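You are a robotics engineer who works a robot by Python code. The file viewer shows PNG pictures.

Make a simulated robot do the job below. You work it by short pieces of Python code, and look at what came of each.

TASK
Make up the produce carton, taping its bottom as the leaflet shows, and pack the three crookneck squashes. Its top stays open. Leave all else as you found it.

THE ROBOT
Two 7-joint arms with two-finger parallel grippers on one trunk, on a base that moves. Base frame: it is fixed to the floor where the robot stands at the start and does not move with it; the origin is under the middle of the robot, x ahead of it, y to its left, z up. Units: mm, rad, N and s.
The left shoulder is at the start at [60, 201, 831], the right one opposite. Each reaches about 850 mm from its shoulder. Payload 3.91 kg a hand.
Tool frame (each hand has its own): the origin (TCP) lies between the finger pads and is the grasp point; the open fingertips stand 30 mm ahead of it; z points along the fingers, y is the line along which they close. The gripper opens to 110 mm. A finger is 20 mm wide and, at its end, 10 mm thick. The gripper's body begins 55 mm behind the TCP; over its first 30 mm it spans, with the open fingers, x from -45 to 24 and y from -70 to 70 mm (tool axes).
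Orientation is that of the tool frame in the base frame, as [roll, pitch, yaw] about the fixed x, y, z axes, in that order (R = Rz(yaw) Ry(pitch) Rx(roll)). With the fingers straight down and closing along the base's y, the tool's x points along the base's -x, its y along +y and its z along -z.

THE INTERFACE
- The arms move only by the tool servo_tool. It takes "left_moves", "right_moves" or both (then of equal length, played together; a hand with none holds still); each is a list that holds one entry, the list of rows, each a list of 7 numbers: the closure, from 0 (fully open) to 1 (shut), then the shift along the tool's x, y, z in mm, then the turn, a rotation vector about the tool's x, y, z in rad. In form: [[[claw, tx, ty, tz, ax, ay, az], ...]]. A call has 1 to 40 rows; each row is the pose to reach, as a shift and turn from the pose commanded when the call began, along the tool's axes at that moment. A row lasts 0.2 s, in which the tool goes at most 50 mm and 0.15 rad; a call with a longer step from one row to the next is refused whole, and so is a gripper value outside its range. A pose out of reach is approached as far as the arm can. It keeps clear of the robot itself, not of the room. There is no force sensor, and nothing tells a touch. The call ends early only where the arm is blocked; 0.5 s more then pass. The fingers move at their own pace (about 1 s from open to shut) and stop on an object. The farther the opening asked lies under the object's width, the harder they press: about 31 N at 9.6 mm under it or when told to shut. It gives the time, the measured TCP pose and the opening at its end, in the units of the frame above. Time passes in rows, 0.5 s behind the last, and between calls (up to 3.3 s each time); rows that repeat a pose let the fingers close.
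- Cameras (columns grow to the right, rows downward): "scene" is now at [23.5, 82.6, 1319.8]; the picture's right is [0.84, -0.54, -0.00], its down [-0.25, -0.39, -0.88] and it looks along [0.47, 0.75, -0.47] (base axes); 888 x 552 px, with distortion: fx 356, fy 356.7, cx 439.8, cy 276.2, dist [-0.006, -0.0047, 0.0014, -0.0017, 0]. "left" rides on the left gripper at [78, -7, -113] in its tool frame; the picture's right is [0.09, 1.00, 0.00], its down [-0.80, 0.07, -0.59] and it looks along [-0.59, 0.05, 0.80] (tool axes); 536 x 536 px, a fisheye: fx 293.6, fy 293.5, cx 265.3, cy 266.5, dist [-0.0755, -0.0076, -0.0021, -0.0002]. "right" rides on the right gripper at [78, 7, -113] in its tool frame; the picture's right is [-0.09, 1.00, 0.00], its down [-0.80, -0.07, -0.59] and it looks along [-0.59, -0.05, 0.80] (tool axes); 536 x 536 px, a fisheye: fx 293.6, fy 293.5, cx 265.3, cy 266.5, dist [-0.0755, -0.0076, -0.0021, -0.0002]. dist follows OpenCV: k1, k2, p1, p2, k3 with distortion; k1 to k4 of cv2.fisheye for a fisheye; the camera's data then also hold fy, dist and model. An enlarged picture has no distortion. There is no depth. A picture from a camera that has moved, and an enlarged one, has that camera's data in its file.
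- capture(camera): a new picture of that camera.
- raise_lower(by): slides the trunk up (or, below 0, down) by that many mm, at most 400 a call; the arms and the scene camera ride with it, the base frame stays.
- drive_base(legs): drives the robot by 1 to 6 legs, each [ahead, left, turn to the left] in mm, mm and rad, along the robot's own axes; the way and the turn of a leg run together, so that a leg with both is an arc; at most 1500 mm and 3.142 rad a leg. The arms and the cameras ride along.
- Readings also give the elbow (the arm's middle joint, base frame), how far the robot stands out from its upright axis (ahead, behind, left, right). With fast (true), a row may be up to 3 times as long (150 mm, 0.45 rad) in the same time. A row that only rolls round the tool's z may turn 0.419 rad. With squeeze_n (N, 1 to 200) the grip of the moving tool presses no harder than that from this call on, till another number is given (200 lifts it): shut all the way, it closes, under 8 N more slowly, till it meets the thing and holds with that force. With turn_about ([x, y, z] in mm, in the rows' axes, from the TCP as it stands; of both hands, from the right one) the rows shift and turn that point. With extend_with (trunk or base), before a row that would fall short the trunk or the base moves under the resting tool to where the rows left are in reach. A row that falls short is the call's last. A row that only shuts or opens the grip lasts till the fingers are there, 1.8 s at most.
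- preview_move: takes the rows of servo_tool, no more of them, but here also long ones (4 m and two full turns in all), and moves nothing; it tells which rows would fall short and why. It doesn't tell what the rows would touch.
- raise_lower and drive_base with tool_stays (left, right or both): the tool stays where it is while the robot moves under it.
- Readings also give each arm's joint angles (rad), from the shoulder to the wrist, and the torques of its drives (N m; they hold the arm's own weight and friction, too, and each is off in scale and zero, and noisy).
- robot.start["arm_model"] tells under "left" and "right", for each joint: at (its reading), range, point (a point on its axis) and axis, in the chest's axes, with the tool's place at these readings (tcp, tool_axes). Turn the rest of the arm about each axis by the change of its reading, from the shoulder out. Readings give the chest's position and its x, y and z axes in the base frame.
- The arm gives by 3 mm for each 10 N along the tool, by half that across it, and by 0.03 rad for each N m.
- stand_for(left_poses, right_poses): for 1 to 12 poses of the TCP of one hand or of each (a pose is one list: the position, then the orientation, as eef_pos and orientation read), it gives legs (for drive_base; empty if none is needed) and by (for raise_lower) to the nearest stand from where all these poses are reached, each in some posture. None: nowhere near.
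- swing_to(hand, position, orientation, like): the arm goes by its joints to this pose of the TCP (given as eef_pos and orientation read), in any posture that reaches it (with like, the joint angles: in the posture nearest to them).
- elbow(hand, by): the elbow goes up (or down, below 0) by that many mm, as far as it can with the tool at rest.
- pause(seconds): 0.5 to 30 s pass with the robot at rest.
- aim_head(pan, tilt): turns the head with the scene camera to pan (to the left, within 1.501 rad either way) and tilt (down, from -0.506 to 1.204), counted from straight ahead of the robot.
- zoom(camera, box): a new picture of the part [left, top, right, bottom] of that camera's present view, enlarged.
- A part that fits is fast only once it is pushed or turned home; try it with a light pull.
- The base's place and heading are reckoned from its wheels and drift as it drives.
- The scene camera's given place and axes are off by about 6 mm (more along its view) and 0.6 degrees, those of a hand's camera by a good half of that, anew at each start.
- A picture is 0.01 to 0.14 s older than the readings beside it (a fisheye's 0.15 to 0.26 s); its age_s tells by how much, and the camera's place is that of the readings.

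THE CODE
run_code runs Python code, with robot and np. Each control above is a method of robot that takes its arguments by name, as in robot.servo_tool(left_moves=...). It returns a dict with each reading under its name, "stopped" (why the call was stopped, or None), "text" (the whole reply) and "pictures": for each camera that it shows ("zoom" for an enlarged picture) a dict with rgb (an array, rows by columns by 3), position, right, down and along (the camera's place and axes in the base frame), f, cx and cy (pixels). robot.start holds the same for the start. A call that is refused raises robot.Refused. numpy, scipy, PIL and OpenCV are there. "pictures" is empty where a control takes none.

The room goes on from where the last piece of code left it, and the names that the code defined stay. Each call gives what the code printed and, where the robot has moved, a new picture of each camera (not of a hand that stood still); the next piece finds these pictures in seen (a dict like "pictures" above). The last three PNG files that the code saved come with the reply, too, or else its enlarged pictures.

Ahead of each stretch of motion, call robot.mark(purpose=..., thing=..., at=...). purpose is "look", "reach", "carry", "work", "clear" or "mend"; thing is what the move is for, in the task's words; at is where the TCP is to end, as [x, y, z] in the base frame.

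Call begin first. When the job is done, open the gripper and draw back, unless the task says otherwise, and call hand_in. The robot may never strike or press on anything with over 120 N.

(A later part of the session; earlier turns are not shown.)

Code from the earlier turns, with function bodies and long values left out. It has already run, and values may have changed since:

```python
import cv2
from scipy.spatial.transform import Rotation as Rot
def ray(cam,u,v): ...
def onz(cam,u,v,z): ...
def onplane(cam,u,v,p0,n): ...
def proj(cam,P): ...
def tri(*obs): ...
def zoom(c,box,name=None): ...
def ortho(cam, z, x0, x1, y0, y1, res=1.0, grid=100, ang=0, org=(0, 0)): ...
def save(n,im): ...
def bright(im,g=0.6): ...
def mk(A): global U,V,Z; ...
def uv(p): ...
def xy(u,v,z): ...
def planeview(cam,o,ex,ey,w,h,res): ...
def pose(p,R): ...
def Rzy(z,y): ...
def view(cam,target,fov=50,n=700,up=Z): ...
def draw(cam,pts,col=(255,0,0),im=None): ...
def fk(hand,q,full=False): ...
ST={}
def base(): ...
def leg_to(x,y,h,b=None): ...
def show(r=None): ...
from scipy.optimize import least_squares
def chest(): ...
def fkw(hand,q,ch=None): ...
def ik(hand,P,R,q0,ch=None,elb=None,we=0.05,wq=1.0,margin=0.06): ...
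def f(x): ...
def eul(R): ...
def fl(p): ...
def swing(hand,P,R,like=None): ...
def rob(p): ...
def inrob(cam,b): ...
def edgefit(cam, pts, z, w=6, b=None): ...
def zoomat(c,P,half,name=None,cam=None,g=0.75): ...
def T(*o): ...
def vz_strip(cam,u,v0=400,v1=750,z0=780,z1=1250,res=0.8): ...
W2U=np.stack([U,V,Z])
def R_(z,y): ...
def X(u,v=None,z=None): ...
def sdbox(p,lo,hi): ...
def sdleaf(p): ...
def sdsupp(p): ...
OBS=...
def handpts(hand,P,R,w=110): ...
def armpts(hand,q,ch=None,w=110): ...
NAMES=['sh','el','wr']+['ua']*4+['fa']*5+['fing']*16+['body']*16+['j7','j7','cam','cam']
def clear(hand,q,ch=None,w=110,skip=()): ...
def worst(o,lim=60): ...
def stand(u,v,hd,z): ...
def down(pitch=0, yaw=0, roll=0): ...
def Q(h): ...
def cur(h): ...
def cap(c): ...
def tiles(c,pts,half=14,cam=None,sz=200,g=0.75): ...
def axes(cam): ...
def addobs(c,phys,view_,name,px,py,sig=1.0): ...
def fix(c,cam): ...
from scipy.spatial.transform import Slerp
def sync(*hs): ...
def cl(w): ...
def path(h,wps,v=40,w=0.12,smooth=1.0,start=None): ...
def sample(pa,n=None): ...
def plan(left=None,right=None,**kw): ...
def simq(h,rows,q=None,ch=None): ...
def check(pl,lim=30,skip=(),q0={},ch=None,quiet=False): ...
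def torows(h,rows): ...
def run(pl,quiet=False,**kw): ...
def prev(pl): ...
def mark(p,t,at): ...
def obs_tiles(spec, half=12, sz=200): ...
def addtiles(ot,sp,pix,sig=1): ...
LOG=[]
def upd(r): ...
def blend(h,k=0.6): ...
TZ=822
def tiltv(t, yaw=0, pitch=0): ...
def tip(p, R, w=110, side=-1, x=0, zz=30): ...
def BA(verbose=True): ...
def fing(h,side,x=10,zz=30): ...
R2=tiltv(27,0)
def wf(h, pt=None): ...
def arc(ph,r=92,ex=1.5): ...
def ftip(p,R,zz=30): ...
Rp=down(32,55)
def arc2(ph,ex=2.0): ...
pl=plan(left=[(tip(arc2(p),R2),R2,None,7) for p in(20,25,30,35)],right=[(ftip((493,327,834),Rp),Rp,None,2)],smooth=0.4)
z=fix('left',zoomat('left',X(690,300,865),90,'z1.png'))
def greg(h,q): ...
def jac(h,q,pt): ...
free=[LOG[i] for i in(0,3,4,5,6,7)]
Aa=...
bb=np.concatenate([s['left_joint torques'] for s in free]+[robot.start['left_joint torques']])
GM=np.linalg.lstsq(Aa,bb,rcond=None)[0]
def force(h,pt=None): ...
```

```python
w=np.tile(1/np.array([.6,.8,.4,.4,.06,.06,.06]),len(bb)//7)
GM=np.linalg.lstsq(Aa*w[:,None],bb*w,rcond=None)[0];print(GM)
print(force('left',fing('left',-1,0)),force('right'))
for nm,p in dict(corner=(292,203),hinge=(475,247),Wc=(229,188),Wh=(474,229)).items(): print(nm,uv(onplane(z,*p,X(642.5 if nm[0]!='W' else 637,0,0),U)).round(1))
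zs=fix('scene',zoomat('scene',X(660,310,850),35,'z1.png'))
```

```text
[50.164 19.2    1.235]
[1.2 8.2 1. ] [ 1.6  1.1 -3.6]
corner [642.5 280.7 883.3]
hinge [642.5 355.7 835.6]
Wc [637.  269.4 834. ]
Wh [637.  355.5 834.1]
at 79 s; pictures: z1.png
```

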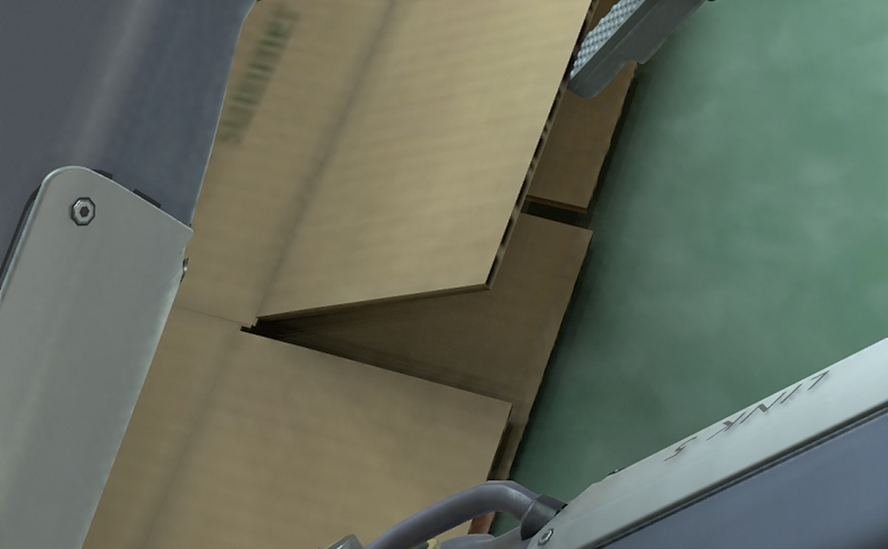

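```python
def arc3(ph,r,ex=3.5):
    a=np.radians(ph);off=3.2-ex   # inner face of the flap, plus the arm's give
    return (740,355.7-r*np.cos(a)-off*np.sin(a),835+r*np.sin(a)-off*np.cos(a))
print(arc3(32.5,84))
R3=tiltv(36)
pl=plan(left=[(tip(arc3(38,82),tiltv(30)),tiltv(30),None,6),(tip(arc3(45,78),tiltv(34)),tiltv(34),None,6),(tip(arc3(52,72),R3),R3,None,6),(tip(arc3(53,48),R3),R3,None,8)],smooth=0.5)
check(pl,30)
run(pl);print(force('left'),force('right'),uv(fing('left',-1)).round(1))
z=fix('left',zoomat('left',X(690,320,875),100,'z1.png'))
zr=fix('right',zoomat('right',X(680,300,860),45,'z2.png'))
```

```text
(740, np.float64(285.0163084342217), np.float64(880.386184534877))
left 9 rows; ikerr 0.0 0.0 q [-0.27  1.19 -0.29  0.97 -0.74  1.26  0.47] elb [ 476.  287. 1253.] {}
arm-arm (73, 'el', 'fa', 3)
left at [740.  352.1 930.5] err [ 0.  -1.8  0.4] rot [-0.007  0.001 -0.002] w 109.9 elb [ 476.  289. 1255.] q [-0.27  1.19 -0.29  0.98 -0.74  1.26  0.48] {}
[ 0.1  5.3 -0.3] [ 0.3  1.1 -2.3] [729.9 324.4 873.7]
at 82 s; pictures: scene, left, z1.png, z2.png
```

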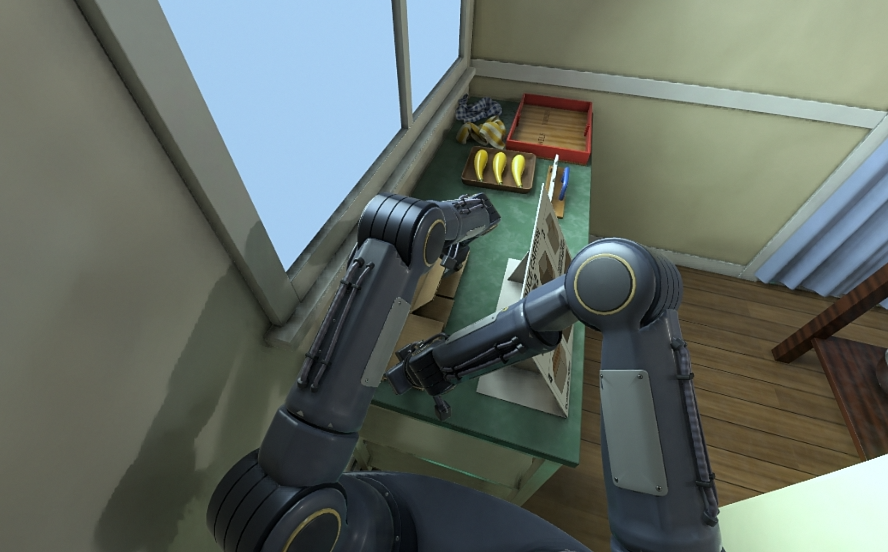

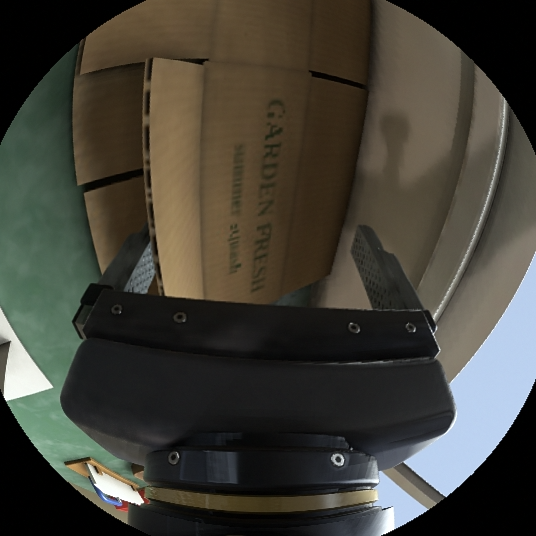

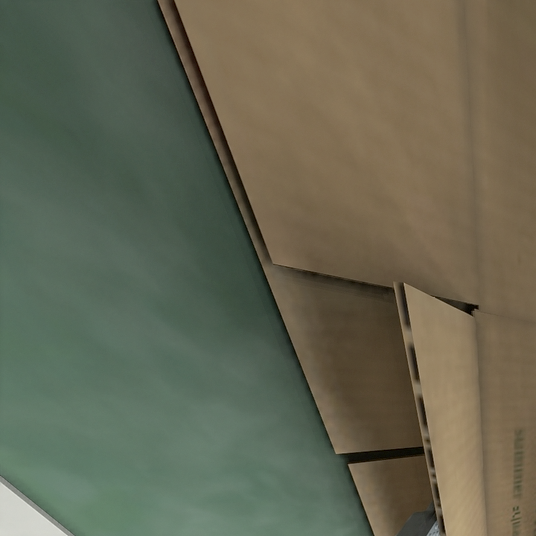

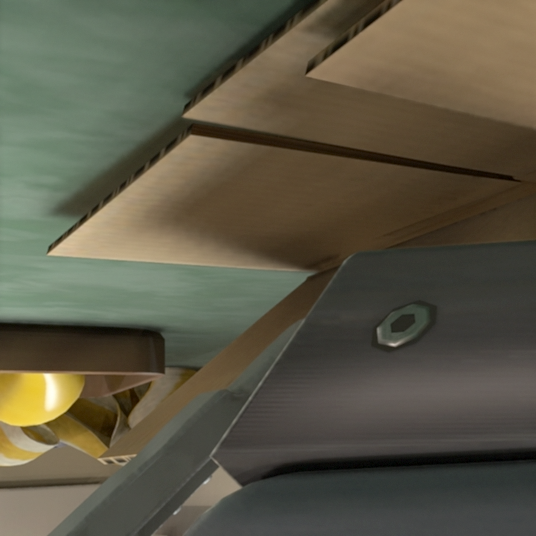

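```python
R4=tiltv(33)
tgt=tip(arc3(57,42,ex=0),R4,w=0)+R4[:,1]*1.6
pl=plan(left=[(tgt,R4,cl(4),8)],smooth=0.3)
check(pl,30)
mark('reach','produce carton (grip the upper flap)',tgt)
run(pl);run(plan(left=[(None,None,1.0)],smooth=0))
print(force('left'),force('right'))
```

```text
left 8 rows; ikerr 0.0 0.0 q [-0.28  1.28 -0.26  0.93 -0.7   1.24  0.52] elb [ 484.  272. 1230.] {'leaf': (19, 'wr', 7)}
arm-arm (52, 'el', 'fa', 7)
left at [738.  315.2 893.7] err [-2.   0.1 -0.8] rot [ 0.005  0.003 -0.006] w 5.1 elb [ 480.  270. 1232.] q [-0.29  1.27 -0.26  0.95 -0.71  1.24  0.52] {'leaf': (19, 'wr')}
left at [738.  315.  893.5] err [-2.  -0.2 -1. ] rot [ 0.007  0.003 -0.005] w 4.7 elb [ 481.  270. 1234.] q [-0.29  1.27 -0.26  0.95 -0.71  1.24  0.52] {'leaf': (19, 'wr')}
[ 1.3  1.4 -1.7] [ 0.6  0.9 -1.4]
at 89 s; pictures: scene, left
```

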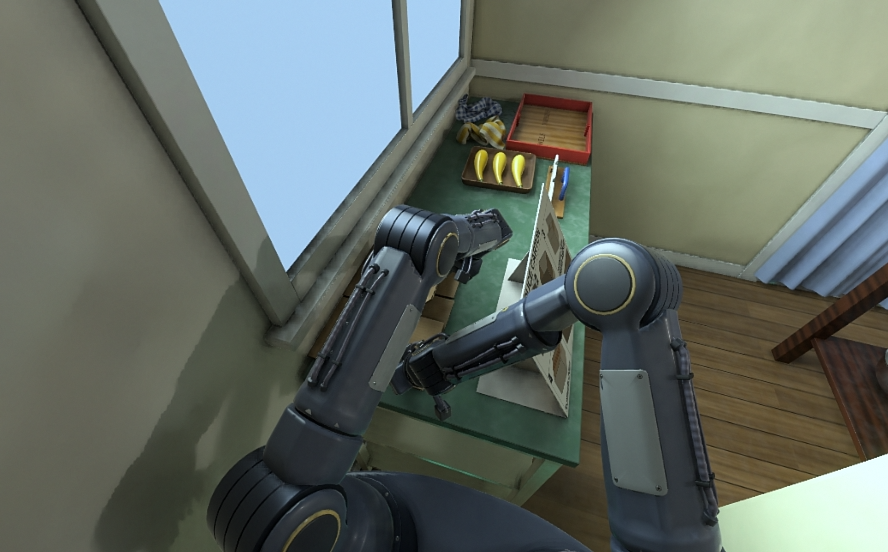

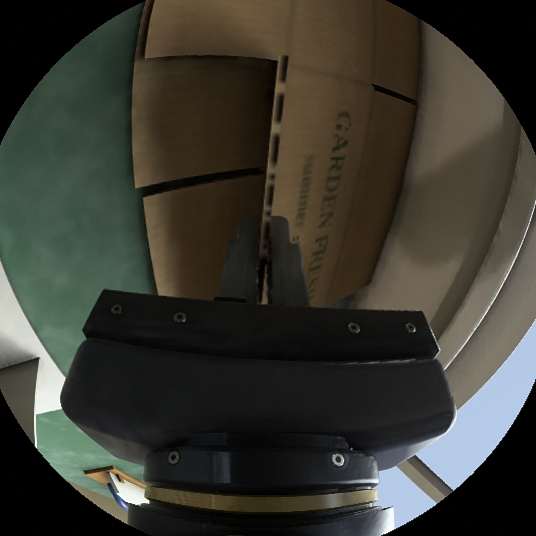

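```python
pL,RL=cur('left');HG=RL.T@(X(738,355.7,835)-pL);print('hinge in tool',HG)
def hinge(p,R): return X(p)-R@HG
mark('clear','produce carton',ftip((400,190,940),Rp))
pl=plan(right=[(ftip((485,315,865),Rp),Rp,None,25),(ftip((400,190,945),down(25,50)),down(25,50),None)]);check(pl,30);run(pl);blend('right')
pl=plan(left=[(hinge((738,362,880),tiltv(33)),tiltv(33),None,22),(hinge((725,385,960),tiltv(30)),tiltv(30),None,25),(hinge((700,400,1032),tiltv(18)),tiltv(18),None,25)])
check(pl,30)
mark('carry','produce carton (stand it on edge)',pl['left'][-1][0])
run(pl);print(force('left'))
```

```text
hinge in tool [ 0.041  1.806 71.247]
right 8 rows; ikerr 0.0 0.0 q [-0.5   0.62  0.44  2.33 -1.47  0.46  1.34] elb [ 345.  -86. 1398.] {'table': (12, 'fing', 0)}
arm-arm (34, 'ua', 'wr', 3)
right at [393.4 180.3 972. ] err [ 1.5  0.  -0.2] rot [ 0.004 -0.009  0.002] w 0.1 elb [ 340.  -78. 1402.] q [-0.55  0.61  0.39  2.33 -1.51  0.43  1.38] {}
left 12 rows; ikerr 0.0 0.0 q [-0.22  0.75 -0.17  1.07 -0.55  1.43  0.21] elb [ 398.  359. 1356.] {'leaf': (19, 'wr', 0)}
arm-arm (72, 'ua', 'body', 0)
left at [ 699.6  378.5 1097.7] err [-0.4  2.3 -1.5] rot [ 0.001  0.002 -0.006] w 2.8 elb [ 395.  359. 1358.] q [-0.23  0.75 -0.18  1.08 -0.55  1.42  0.2 ] {}
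[0.1 0.2 1.6]
at 94 s; pictures: scene, right, left
```

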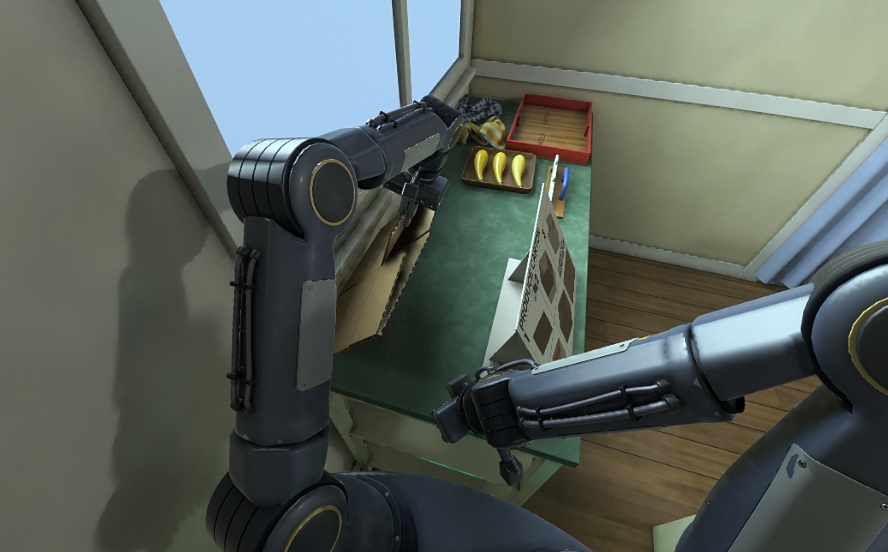

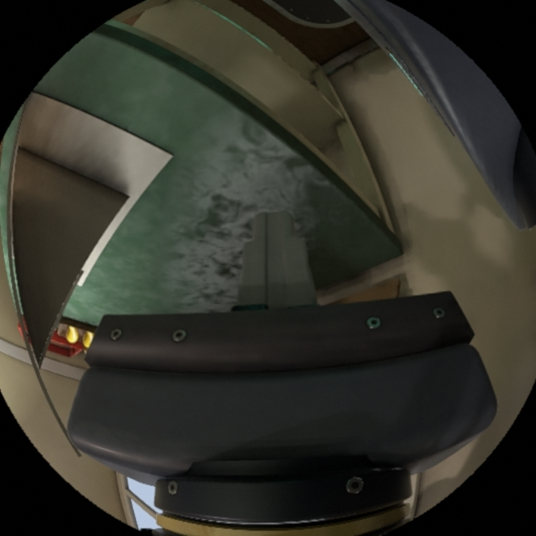

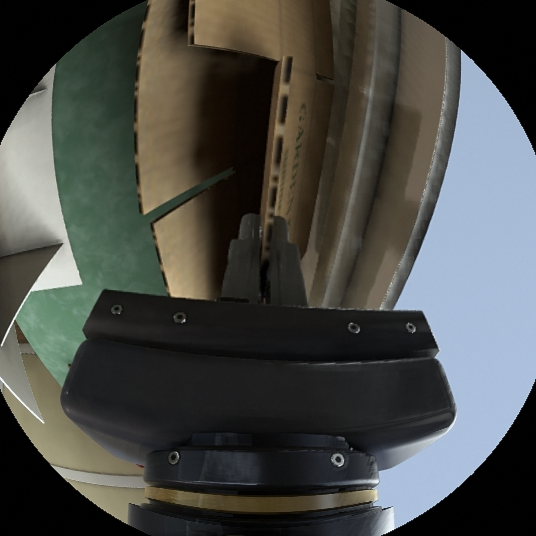

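```python
CL_,CW_,CH_,FL_,FS_=253.,190.,102.,91.,86.
def carton(o,R,al,fb=(0,0,0,0),ft=(0,0,0,0)):
    """o: Lf/N corner at the bottom crease; R columns: along Lf, outward of Lf, toward bottom flaps. flaps (Lf,F,R,N), + is inward, degrees"""
    a=np.radians(al);d=np.array([-np.cos(a),-np.sin(a),0]);c=[np.zeros(3),np.array([CL_,0,0])];c+=[c[1]+CW_*d,CW_*d]
    out={};zz=np.array([0,0,1.])
    for i,nm in enumerate(('Lf','F','R','N')):
        p,q=c[i],c[(i+1)%4];e=(q-p)/np.linalg.norm(q-p);inw=np.cross(e,zz);ln=FL_ if i%2==0 else FS_
        out['w'+nm]=np.array([p,q,q-CH_*zz,p-CH_*zz])
        for key,z0,sg,an in(('b',0,1,fb[i]),('t',-CH_,-1,ft[i])):
            an=np.radians(an);f=ln*(sg*np.cos(an)*zz+np.sin(an)*inw);p2=p+3*e+z0*zz;q2=q-3*e+z0*zz
            out[key+nm]=np.array([p2,q2,q2+f,p2+f])
    return {k:o+v@R.T for k,v in out.items()}
def wire(cam,M,g=0.75,scale=1,keys=None):
    im=bright(cam['rgb'],g).copy()
    if scale!=1: im=cv2.resize(im,None,fx=scale,fy=scale,interpolation=cv2.INTER_CUBIC)
    for k,v in M.items():
        if keys and k[0] not in keys: continue
        col={'w':(0,255,255),'b':(255,0,0),'t':(0,0,255)}.get(k[0],(255,255,0))
        pts=np.vstack([np.linspace(v[i],v[(i+1)%len(v)],12) for i in range(len(v))])
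        ok=(pts-cam['position'])@cam['along']>20;q=(proj(cam,pts[ok])+0.5)*scale-0.5
        if len(q)>1 and np.abs(q).max()<1e5: cv2.polylines(im,[np.round(q*4).astype(np.int32)],False,col,1,cv2.LINE_AA,2)
    return im
def held(be):
    p,R=cur('left');o=p+R@(HG+[98,0,0]);Rc=np.stack([-R[:,0],R[:,1],-R[:,2]],1)@Rot.from_euler('x',np.radians(be)).as_matrix();return o,Rc
sz=fix('scene',zoomat('scene',X(620,420,980),95));lf_=fix('left',cap('left'))
M=carton(*held(17),8,fb=(-17,0,0,0))
save('z1.png',wire(sz,M));save('z2.png',wire(lf_,M,scale=1.5));save('z3.png',bright(sz['rgb'],0.7))
```

```text
at 94 s; pictures: z1.png, z2.png, z3.png
```

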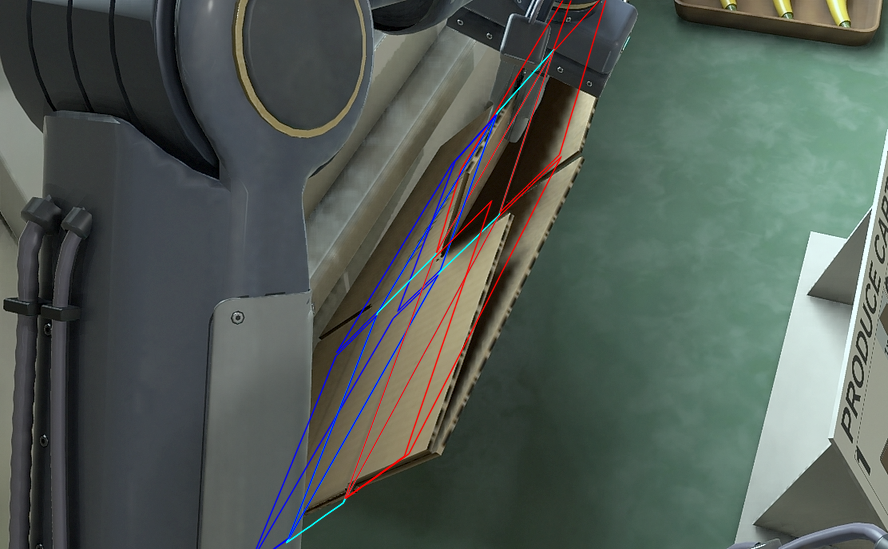

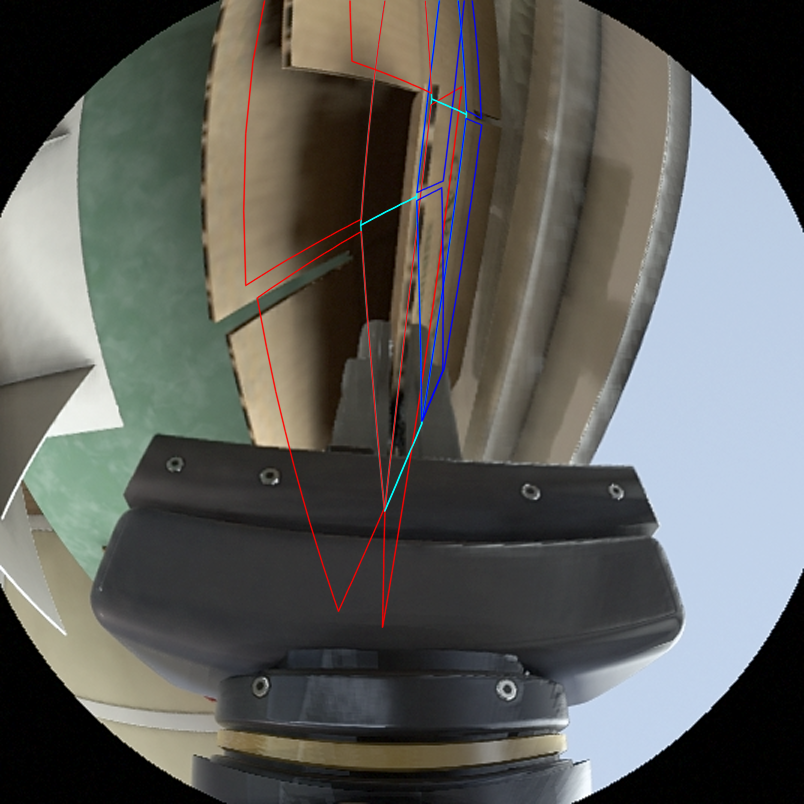

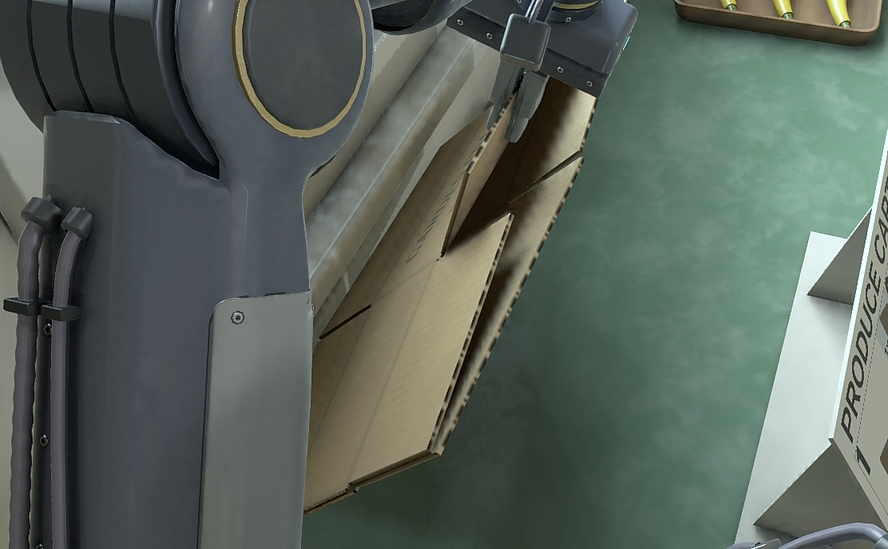

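```python
CS=dict(o=held(17)[0],R=held(17)[1],al=8.,fb=np.array([-17.,0,0,0]),ft=np.zeros(4))
def CM(s=None): s=CS if s is None else s;return carton(s['o'],s['R'],s['al'],s['fb'],s['ft'])
def fitc(obs,free=(0,),upright=False,fixal=None,s0=None):
    s0=dict(CS if s0 is None else s0)
    def mk_(x):
        s=dict(s0);s['o']=s0['o']+x[:3];s['R']=Rot.from_rotvec(x[3:6]).as_matrix()@s0['R'];s['al']=s0['al']+x[6] if fixal is None else fixal
        fb=np.array(s0['fb'],float);ft=np.array(s0['ft'],float)
        for j,i in enumerate(free):
            if i<4: fb[i]+=x[7+j]
            else: ft[i-4]+=x[7+j]
        s['fb']=fb;s['ft']=ft;return s
    def f(x,raw=False):
        s=mk_(x);M=CM(s);e=[]
        for cam,k,i,px,py in obs:
            o,d=ray(cam,px,py);dd=M[k][i]-o;e.append(dd-d*(dd@d))
        if raw: return np.linalg.norm(e,axis=1)
        e=list(np.ravel(e))+list(x[:3]*0.005)+list(x[3:6]*0.5)+list(x[6:]*0.005)
        if upright: e+=list(400*s['R'][:2,2])+[2*(s['o'][2]-(TZ+CH_+FL_))]
        return np.array(e)
    r=least_squares(f,np.zeros(7+len(free)),x_scale=np.r_[1,1,1,.005,.005,.005,np.ones(1+len(free))*.5]);s=mk_(r.x)
    Ru=W2U@s['R'];print('o',uv(s['o']).round(1),'yaw,pitch,roll',np.round(Rot.from_matrix(Ru).as_euler('ZYX',degrees=True),1),'al',round(s['al'],1),'fb',s['fb'].round(1),'ft',s['ft'].round(1),'res',f(r.x,True).round(1))
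    CS.update(s);return s
ob=[(sz,'wLf',0,440,258),(sz,'wLf',3,370,306),(sz,'bN',2,510,213),(sz,'bN',3,430,449),(sz,'bR',2,441,454),(sz,'bR',3,581,157),(sz,'wN',0,352,490),(sz,'bLf',3,467,175),(sz,'bF',2,581,151)]
ob+=[(lf_,k,i,a/1.5,b/1.5) for k,i,a,b in[('bN',2,285,67),('bR',3,212,321),('bF',2,228,335),('wLf',0,417,90),('bLf',3,434,86),('wR',0,351,255)]]
fitc(ob);print(uv(held(0)[0]))
save('z1.png',wire(sz,CM()))
print({k:uv(v[2]).round() for k,v in CM().items() if k[0]=='t'})
```

```text
o [ 604.3  394.9 1035.6] yaw,pitch,roll [ 0.8  0.3 40.7] al 7.1 fb [-22.8   0.    0.    0. ] ft [0. 0. 0. 0.] res [ 6.8  5.4  7.9  4.   2.   3.2  4.7  9.5  5.2  2.3  6.2  7.2  5.5  1.8 10.8]
[ 601.598  402.929 1030.729]
{'tLf': array([852., 524., 888.]), 'tF': array([670., 501., 878.]), 'tR': array([417., 501., 875.]), 'tN': array([599., 517., 893.])}
at 94 s; pictures: z1.png
```

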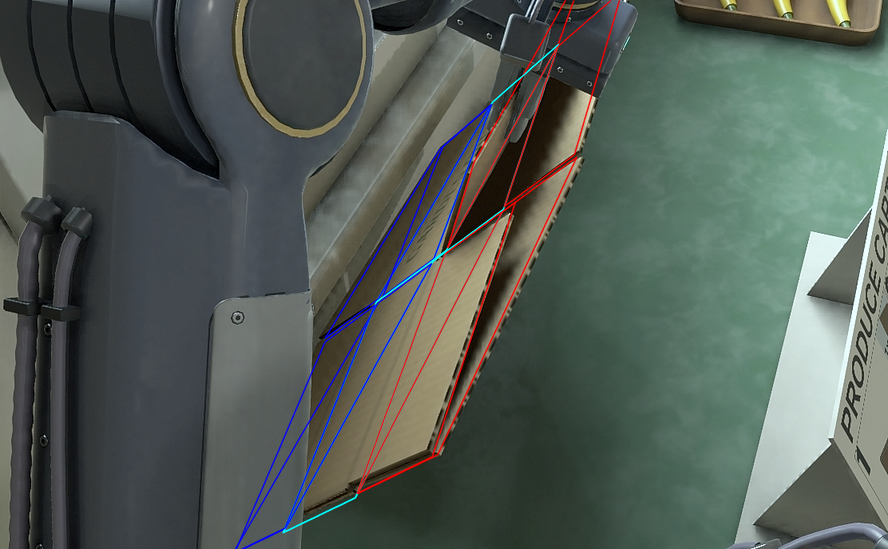

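```python
def sdquad(p,v):
    e1=v[1]-v[0];e2=v[3]-v[0];l1,l2=np.linalg.norm(e1),np.linalg.norm(e2);e1=e1/l1;e2=e2/l2;d=p-v[0]
    return sdbox(np.stack([d@e1,d@e2,d@np.cross(e1,e2)],-1),[0,0,-2],[l1,l2,2])
def cclear(h,P,R,M,w=0,skip=()):
    p,r=handpts(h,P,R,w);p=np.vstack([p,P-205*R[:,2]]);r=np.r_[r,55];nm=NAMES[12:]+['wr'];best={}
    for k,v in M.items():
        if k in skip: continue
        d=sdquad(p,v)-r
        for part in set(nm):
            m=min(d[i] for i in range(len(d)) if nm[i]==part)
            if part not in best or m<best[part][0]: best[part]=(int(m),k)
    return {k:v for k,v in best.items() if v[0]<30}
def cenv(M):
    pts=np.vstack([np.linspace(v[i],v[(i+1)%4],8) for v in M.values() for i in range(4)])@W2U.T
    return {k:int(f(pts).min()) for k,f in OBS.items() if f(pts).min()<40}
p,R=cur('left');HG=R.T@(CS['o']-p)-[98,0,0];HG[1]=0;HG[0]=0;print(HG)
def Lstate(c0,psi,tilt,bend,al,fb=(0,0,0)):
    Rl=tiltv(tilt,psi);P=X(c0)-Rl@(HG+[98,0,0])
    Rc=np.stack([-Rl[:,0],Rl[:,1],-Rl[:,2]],1)@Rot.from_euler('x',np.radians(bend)).as_matrix()
    return P,Rl,dict(o=X(c0),R=Rc,al=al,fb=np.r_[-bend,fb],ft=np.zeros(4))
def npoint(s,r,zz,off):
    a=np.radians(s['al']);d=np.array([-np.cos(a),-np.sin(a),0]);n=np.array([-np.sin(a),np.cos(a),0])
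    return s['o']+s['R']@(r*d+off*n+[0,0,zz])
ST1=[((625,370,1048),25,-14,22,7),((620,378,1048),22,-14,20,30),((605,395,1048),15,-12,17,60),((580,415,1048),6,-8,14,90),((560,430,1048),0,-5,12,115)]
RS=[down(35,-25,75),down(35,-10,75),down(35,10,75),down(35,25,70),down(35,40,60)]
wl=[];wr=[]
for a,Rr in zip(ST1,RS):
    P,Rl,s=Lstate(*a);f=npoint(s,155,0,14)
    print(a,uv(f).round(),cenv(CM(s)),cclear('right',f-25*Rr[:,2],Rr,CM(s)))
    wl.append((P,Rl,None));wr.append((f-25*Rr[:,2],Rr,None))
pl=plan(left=wl,right=wr);check(pl,30)
```

```text
[ 0.     0.    64.145]
((625, 370, 1048), 25, -14, 22, 7) [ 486.  300. 1047.] {'wall': 28, 'sill': 7, 'table': 31} {'body': (18, 'bR'), 'fing': (1, 'bN')}
((620, 378, 1048), 22, -14, 20, 30) [ 513.  265. 1041.] {'wall': 35, 'sill': 14, 'table': 24} {'body': (19, 'bN'), 'fing': (1, 'bN')}
((605, 395, 1048), 15, -12, 17, 60) [ 551.  249. 1037.] {'sill': 27, 'table': 19} {'body': (18, 'bN'), 'fing': (1, 'bN')}
((580, 415, 1048), 6, -8, 14, 90) [ 582.  260. 1032.] {'table': 14} {'body': (17, 'bN'), 'fing': (1, 'bN')}
((560, 430, 1048), 0, -5, 12, 115) [ 613.  285. 1030.] {'table': 13} {'body': (16, 'bN'), 'fing': (0, 'bN')}
left 35 rows; ikerr 0.0 0.0 q [ 0.08  0.56 -0.04  1.16 -0.24  1.4  -0.07] elb [ 351.  435. 1371.] {'wall': (-4, 'wr', 22)}
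right 35 rows; ikerr 0.0 0.0 q [-0.68  0.79  0.06  1.6  -0.71  0.45  1.58] elb [ 360.  -18. 1382.] {}
arm-arm (-28, 'ua', 'wr', 21)
at 94 s; pictures: none, as the robot has not moved
```

```python
OBS['wall']=lambda p:np.where(p[...,0]>380,536,548)-p[...,1]
OBS['sill']=lambda p:sdbox(p,[390,504,925],[1950,600,978])
def aa(qL,qR,wL=0,wR=0,ch=None):
    a=[armpts('left',qL,ch,wL),armpts('right',qR,ch,wR)]
    d=np.linalg.norm(a[0][0][:,None]-a[1][0][None],axis=-1)-a[0][1][:,None]-a[1][1][None];k=np.unravel_index(d.argmin(),d.shape)
    return int(d[k]),NAMES[k[0]],NAMES[k[1]]
def walk(h,P,R,q,n=6,ch=None):
    p0,R0,_,_=fkw(h,q,ch);sl=Slerp([0,1],Rot.from_matrix([R0,R]))
    for s in np.linspace(0,1,n+1)[1:]: q,e1,e2=ik(h,p0+(P-p0)*s,sl(s).as_matrix(),q,ch,margin=0.02)
    return q,round(e1,1),round(e2,3)
ST1=[((625,355,1048),28,-10,22,7),((620,368,1048),22,-10,20,30),((605,390,1048),14,-8,17,60),((580,412,1048),6,-5,14,90),((560,425,1048),0,-3,12,115)]
RS=[down(58,33),down(56,35),down(55,35),down(55,35),down(55,35)]
qL,qR=Q('left'),Q('right')
for a,Rr in zip(ST1,RS):
    P,Rl,s=Lstate(*a);f=npoint(s,155,-35,13)
    qL,*eL=walk('left',P,Rl,qL);qR,*eR=walk('right',f-25*Rr[:,2],Rr,qR)
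    print(a,uv(f).round(),cenv(CM(s)),cclear('right',f-25*Rr[:,2],Rr,CM(s)));print('   ',eL,worst(clear('left',qL,None,0),30),eR,qR.round(2),worst(clear('right',qR,None,0),40),aa(qL,qR))
```

```text
((625, 355, 1048), 28, -10, 22, 7) [ 487.  283. 1013.] {'wall': 28, 'sill': 8, 'table': 32} {'body': (16, 'bR'), 'fing': (0, 'wN')}
    [np.float64(0.0), np.float64(0.0)] {} [np.float64(0.0), np.float64(0.0)] [-0.62  0.84  0.48  2.19 -2.27  0.96  2.27] {} (86, 'sh', 'wr')
((620, 368, 1048), 22, -10, 20, 30) [ 512.  260. 1002.] {'sill': 21, 'table': 19} {'body': (18, 'bN'), 'fing': (1, 'wN')}
    [np.float64(0.0), np.float64(0.0)] {'wall': (28, 'body')} [np.float64(0.0), np.float64(0.0)] [-0.5   0.8   0.45  2.2  -2.37  0.84  2.25] {'leaf': (33, 'body')} (126, 'sh', 'wr')
((605, 390, 1048), 14, -8, 17, 60) [548. 251. 993.] {'sill': 34, 'table': 9} {'body': (24, 'bR'), 'fing': (0, 'wN')}
    [np.float64(0.0), np.float64(0.0)] {'wall': (25, 'body')} [np.float64(0.0), np.float64(0.0)] [-0.43  0.82  0.41  2.13 -2.42  0.75  2.2 ] {'leaf': (21, 'body')} (160, 'sh', 'wr')
((580, 412, 1048), 6, -5, 14, 90) [583. 264. 989.] {'table': 5} {'fing': (1, 'wN')}
    [np.float64(0.0), np.float64(0.0)] {'wall': (27, 'body')} [np.float64(0.0), np.float64(0.0)] [-0.42  0.86  0.38  2.01 -2.43  0.67  2.15] {'leaf': (20, 'j7')} (178, 'ua', 'wr')
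((560, 425, 1048), 0, -3, 12, 115) [614. 286. 991.] {'table': 8} {'fing': (2, 'wN')}
    [np.float64(0.0), np.float64(0.0)] {} [np.float64(0.0), np.float64(0.0)] [-0.45  0.92  0.34  1.87 -2.37  0.6   2.07] {'leaf': (15, 'wr')} (148, 'body', 'body')
at 94 s; pictures: none, as the robot has not moved
```

```python
blend('left')
RS=[down(58,33),down(56,28),down(55,22),down(55,20),down(55,20)]
P,Rl,s1=Lstate(*ST1[0]);f=npoint(s1,155,-35,20);az=X(np.cos(np.radians(33)),np.sin(np.radians(33)),0)
pl=plan(left=[(P,Rl,None,20)],right=[(f-25*RS[0][:,2]-70*az,RS[0],None)]);check(pl,25)
mark('reach','produce carton (its near end panel)',pl['right'][-1][0])
run(pl);blend('left');blend('right')
sz=fix('scene',zoomat('scene',X(620,350,980),105));lf_=fix('left',cap('left'));rf=fix('right',cap('right'))
CS.update(s1);save('z1.png',wire(sz,CM()));save('z2.png',wire(rf,CM(),scale=1.5))
```

```text
left 8 rows; ikerr 0.0 0.0 q [ 0.03  0.67 -0.1   1.01 -0.13  1.37  0.39] elb [ 381.  420. 1355.] {}
right 8 rows; ikerr 0.0 0.0 q [-0.72  0.77  0.52  2.38 -2.19  1.09  2.41] elb [ 350.  -17. 1388.] {}
arm-arm (75, 'sh', 'wr', 7)
left at [ 706.3  409.7 1111.6] err [-0.  -1.2  0.4] rot [ 0.004 -0.001 -0.001] w 2.8 elb [ 377.  416. 1356.] q [ 0.02  0.66 -0.1   1.02 -0.13  1.36  0.39] {}
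right at [ 407.1  240.6 1026.4] err [ 0.5  1.4 -0.8] rot [-0.003 -0.004  0.   ] w 0.1 elb [ 340.  -12. 1394.] q [-0.76  0.76  0.48  2.38 -2.19  1.07  2.44] {}
at 97 s; pictures: scene, right, left, z1.png, z2.png
```

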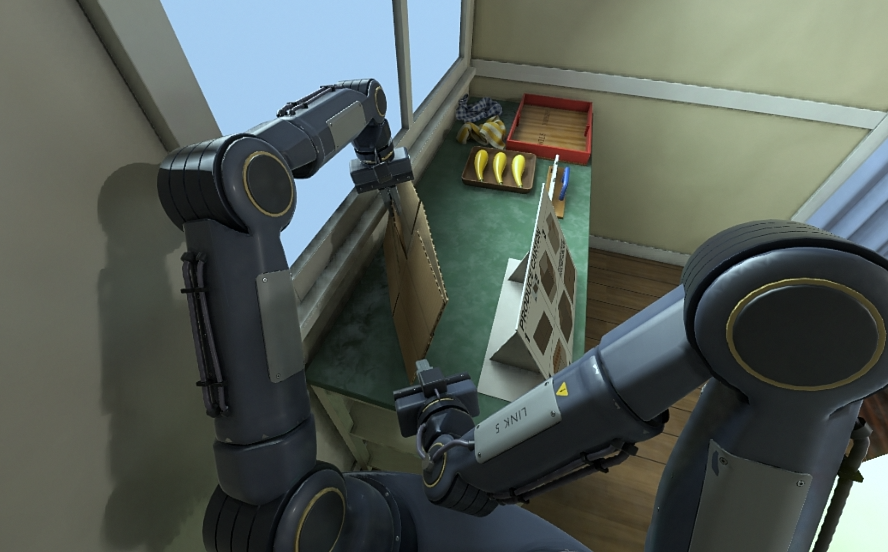

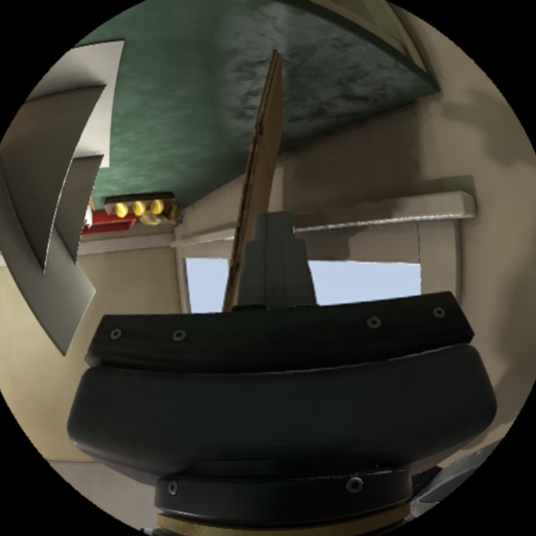

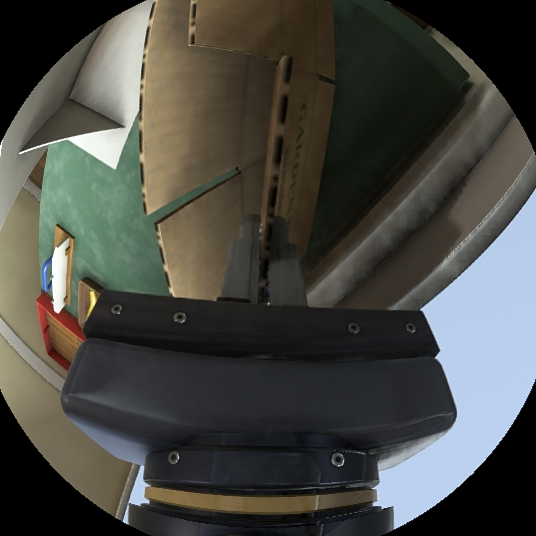

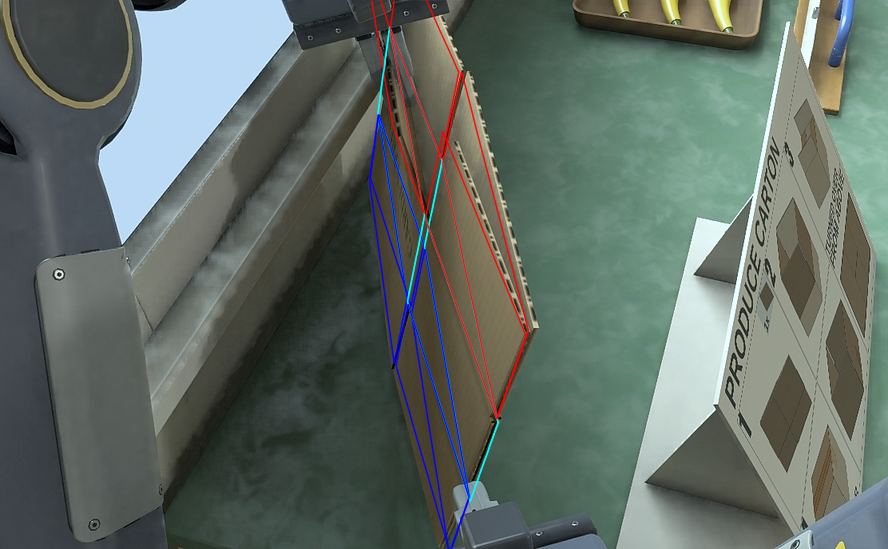

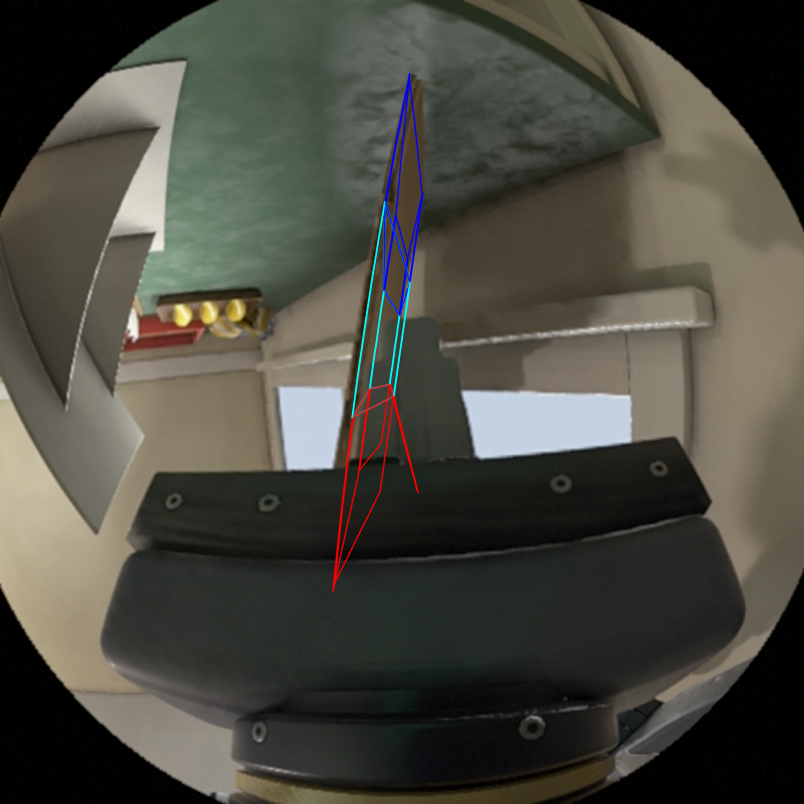

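```python
def lerp(a,b,t): return tuple(tuple(np.array(x)*(1-t)+np.array(y)*t) if isinstance(x,tuple) else x*(1-t)+y*t for x,y in zip(a,b))
def both(states,azs,r=155,zz=-35,off=13,n=4):
    wl=[];wr=[]
    for (a,b),(za,zb) in zip(zip(states[:-1],states[1:]),zip(azs[:-1],azs[1:])):
        for t in np.arange(1,n+1)/n:
            P,Rl,s=Lstate(*lerp(a,b,t));Rr=down(*lerp(za,zb,t));f=npoint(s,r,zz,off)
            wl.append((P,Rl,1.0));wr.append((f-25*Rr[:,2],Rr,1.0))
    return dict(left=wl,right=wr),s
f=npoint(s1,155,-35,17)
mark('work','produce carton (open it to a tube)',f)
run(plan(right=[(f-25*RS[0][:,2],RS[0],None,30)],smooth=0.5),quiet=True)
AZ=[(58,33),(56,28),(55,22),(55,20),(55,20)]
pl,s=both([ST1[0],ST1[1],lerp(ST1[1],ST1[2],.5)],[AZ[0],AZ[1],lerp(AZ[1],AZ[2],.5)],n=5)
run(pl);print(force('left'),force('right'),ST['left_joint torques'])
sz=fix('scene',zoomat('scene',X(620,350,980),105));CS.update(s);save('z1.png',wire(sz,CM()))
```

```text
left at [ 702.8  417.6 1111.3] err [ 0.2 -1.3 -0.1] rot [-0.012  0.006  0.014] w 2.7 elb [ 382.  426. 1353.] q [ 0.05  0.67 -0.07  0.98 -0.14  1.42  0.23] {'wall': (27, 'body')}
right at [ 508.3  245.4 1011. ] err [-1.3  0.5 -0.1] rot [-0.003  0.005  0.006] w 0.1 elb [ 373.  -23. 1372.] q [-0.62  0.82  0.36  2.15 -2.2   0.91  2.3 ] {}
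[-1.9  1.9  1.1] [ 1.6 -0.4  0.2] [-5.82, -15.8, 1.72, -5.94, -0.29, 0.36, -0.5]
at 100 s; pictures: scene, right, left, z1.png
```

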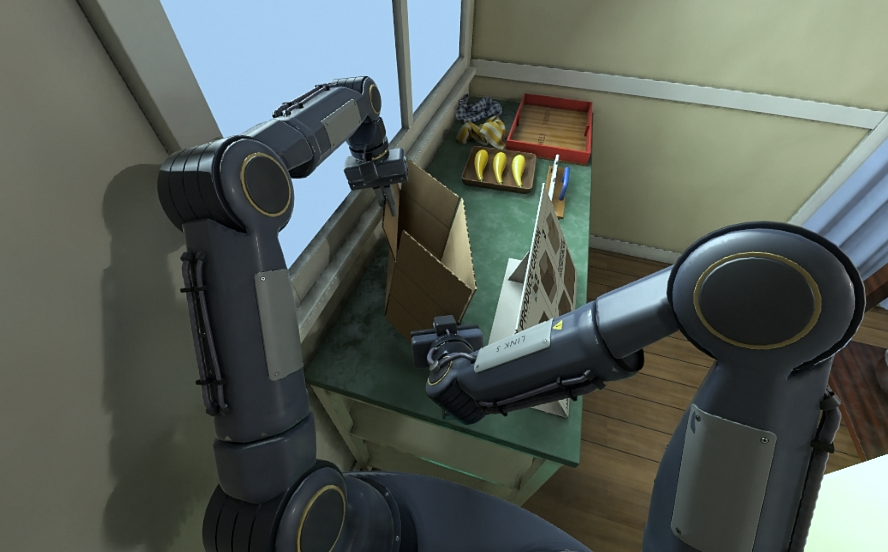

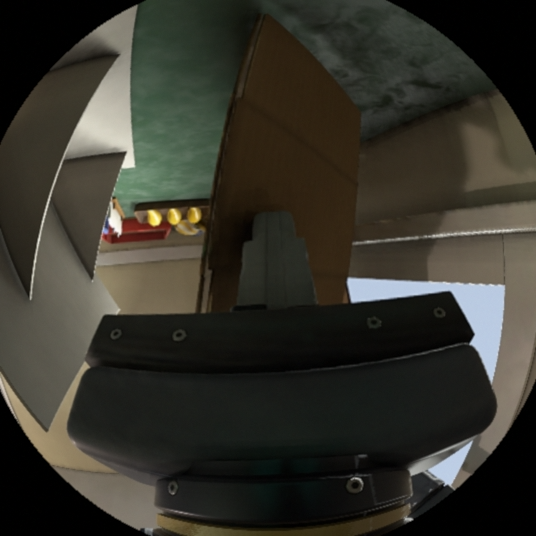

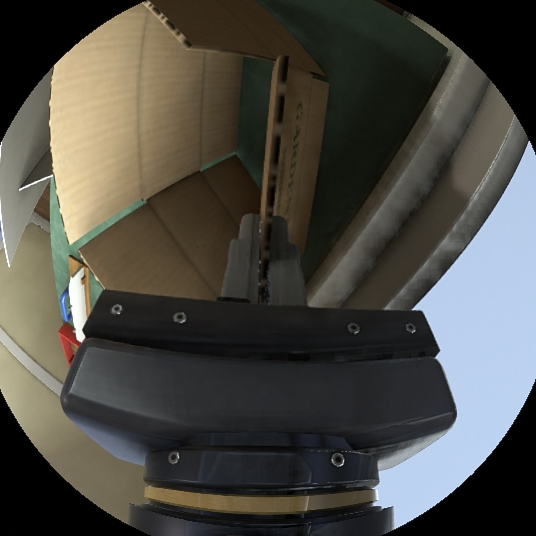

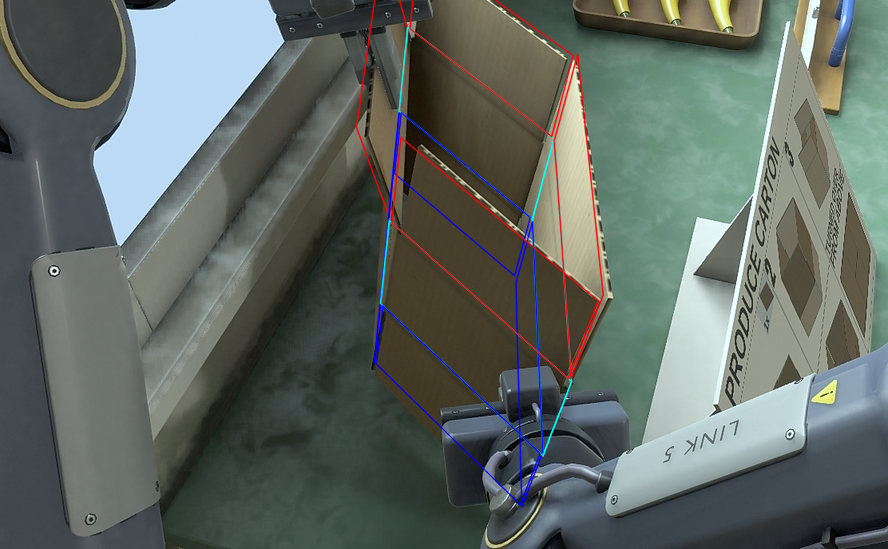

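```python
sa=lerp(ST1[1],ST1[2],.5)
SS=[sa,((605,390,1054),14,-8,20,60),((580,410,1058),6,-6,19,90),((560,422,1058),0,-5,18,116)]
pl,s=both(SS,[lerp(AZ[1],AZ[2],.5),AZ[2],AZ[3],AZ[4]],n=5)
check(pl,20)
run(pl);print(force('left'),force('right'),ST['left_joint torques'])
sz=fix('scene',zoomat('scene',X(620,350,980),105));CS.update(s);save('z1.png',wire(sz,CM()))
```

```text
left 15 rows; ikerr 0.0 0.0 q [ 0.06  0.55 -0.04  1.15 -0.24  1.42 -0.06] elb [ 350.  432. 1374.] {}
right 15 rows; ikerr 0.0 0.0 q [-0.61  0.97  0.29  1.8  -2.09  0.81  2.11] elb [ 402.    5. 1342.] {}
arm-arm (113, 'sh', 'wr', 0)
left at [ 659.1  429.3 1122.5] err [1.1 1.7 0.6] rot [-0.001 -0.001  0.008] w 2.7 elb [ 350.  429. 1373.] q [ 0.05  0.55 -0.04  1.15 -0.24  1.42 -0.05] {}
right at [ 595.2  282.5 1004. ] err [-1.8  1.  -1.6] rot [-0.003  0.004  0.008] w 0.1 elb [ 403.    4. 1342.] q [-0.6   0.97  0.3   1.81 -2.1   0.82  2.11] {}
[-2.8  0.3  1.5] [ 2.4  0.5 -0.1] [-5.09, -13.83, 2.46, -5.49, -0.02, 0.67, -0.28]
at 104 s; pictures: scene, right, left, z1.png
```

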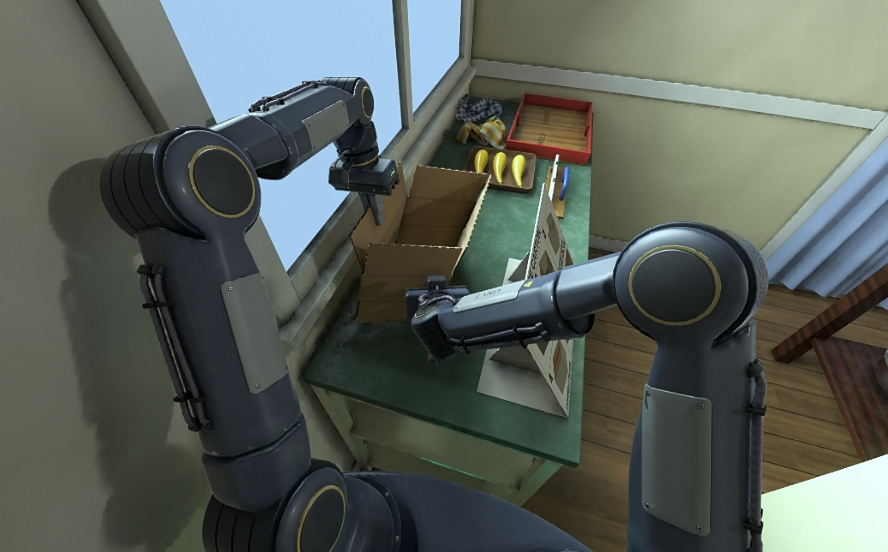

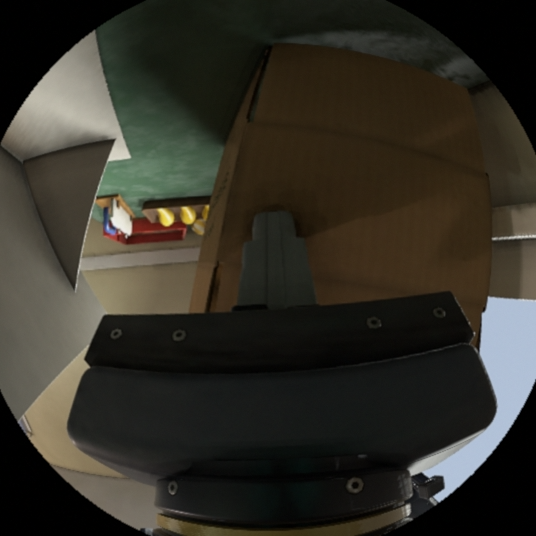

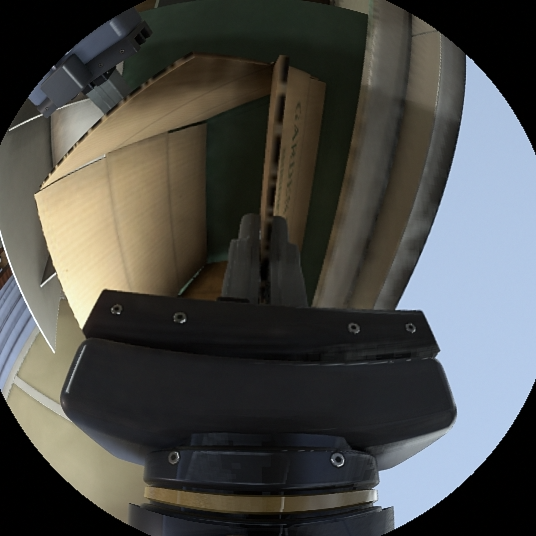

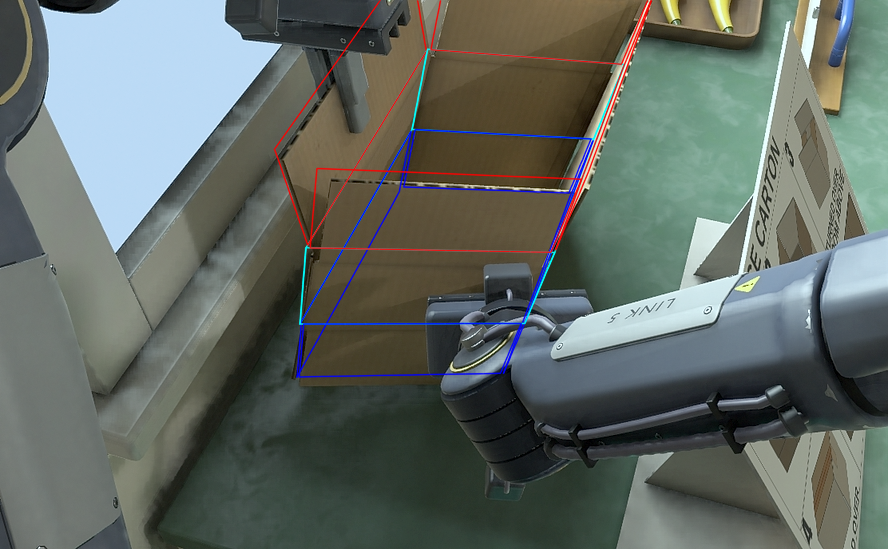

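```python
SS=[((560,422,1058),0,-5,18,116),((556,422,1058),0,-5,18,123),((520,436,1045),0,-3,15,100),((500,442,1022),0,0,2,88),((500,442,1014),0,2,-2,88)]
pl,s=both(SS,[(55,20),(55,20),(52,25),(50,28),(50,28)],n=3)
check(pl,20)
mark('carry','produce carton (stand it bottom up)',pl['left'][-1][0])
run(pl);print(force('left'),force('right'),ST['left_joint torques'])
sz=fix('scene',zoomat('scene',X(620,350,980),105));CS.update(s);save('z1.png',wire(sz,CM()));lf_=fix('left',cap('left'));save('z2.png',wire(lf_,CM(),scale=1.5))
```

```text
left 12 rows; ikerr 0.0 0.0 q [ 0.03  0.41 -0.09  1.52 -0.37  1.2   0.02] elb [ 308.  434. 1397.] {}
right 12 rows; ikerr 0.0 0.0 q [-0.71  0.89  0.41  2.11 -2.05  0.91  2.23] elb [ 373.    9. 1366.] {}
arm-arm (68, 'sh', 'wr', 8)
left at [ 598.5  437.6 1086.8] err [ 0.5 -2.2  8.7] rot [-0.008 -0.003  0.002] w 2.7 elb [ 303.  438. 1398.] q [ 0.06  0.4  -0.04  1.5  -0.38  1.22  0.03] {}
right at [463.6 280.6 996.1] err [-1.1  2.   1. ] rot [-0.003 -0.003 -0.002] w 0.1 elb [ 370.   11. 1368.] q [-0.72  0.89  0.4   2.1  -2.05  0.9   2.23] {}
[  2.4   0.4 -15.6] [-0.4  0.2 -0. ] [-3.02, -4.71, 1.46, -1.46, -0.1, -0.53, -0.27]
at 107 s; pictures: scene, right, left, z1.png, z2.png
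```

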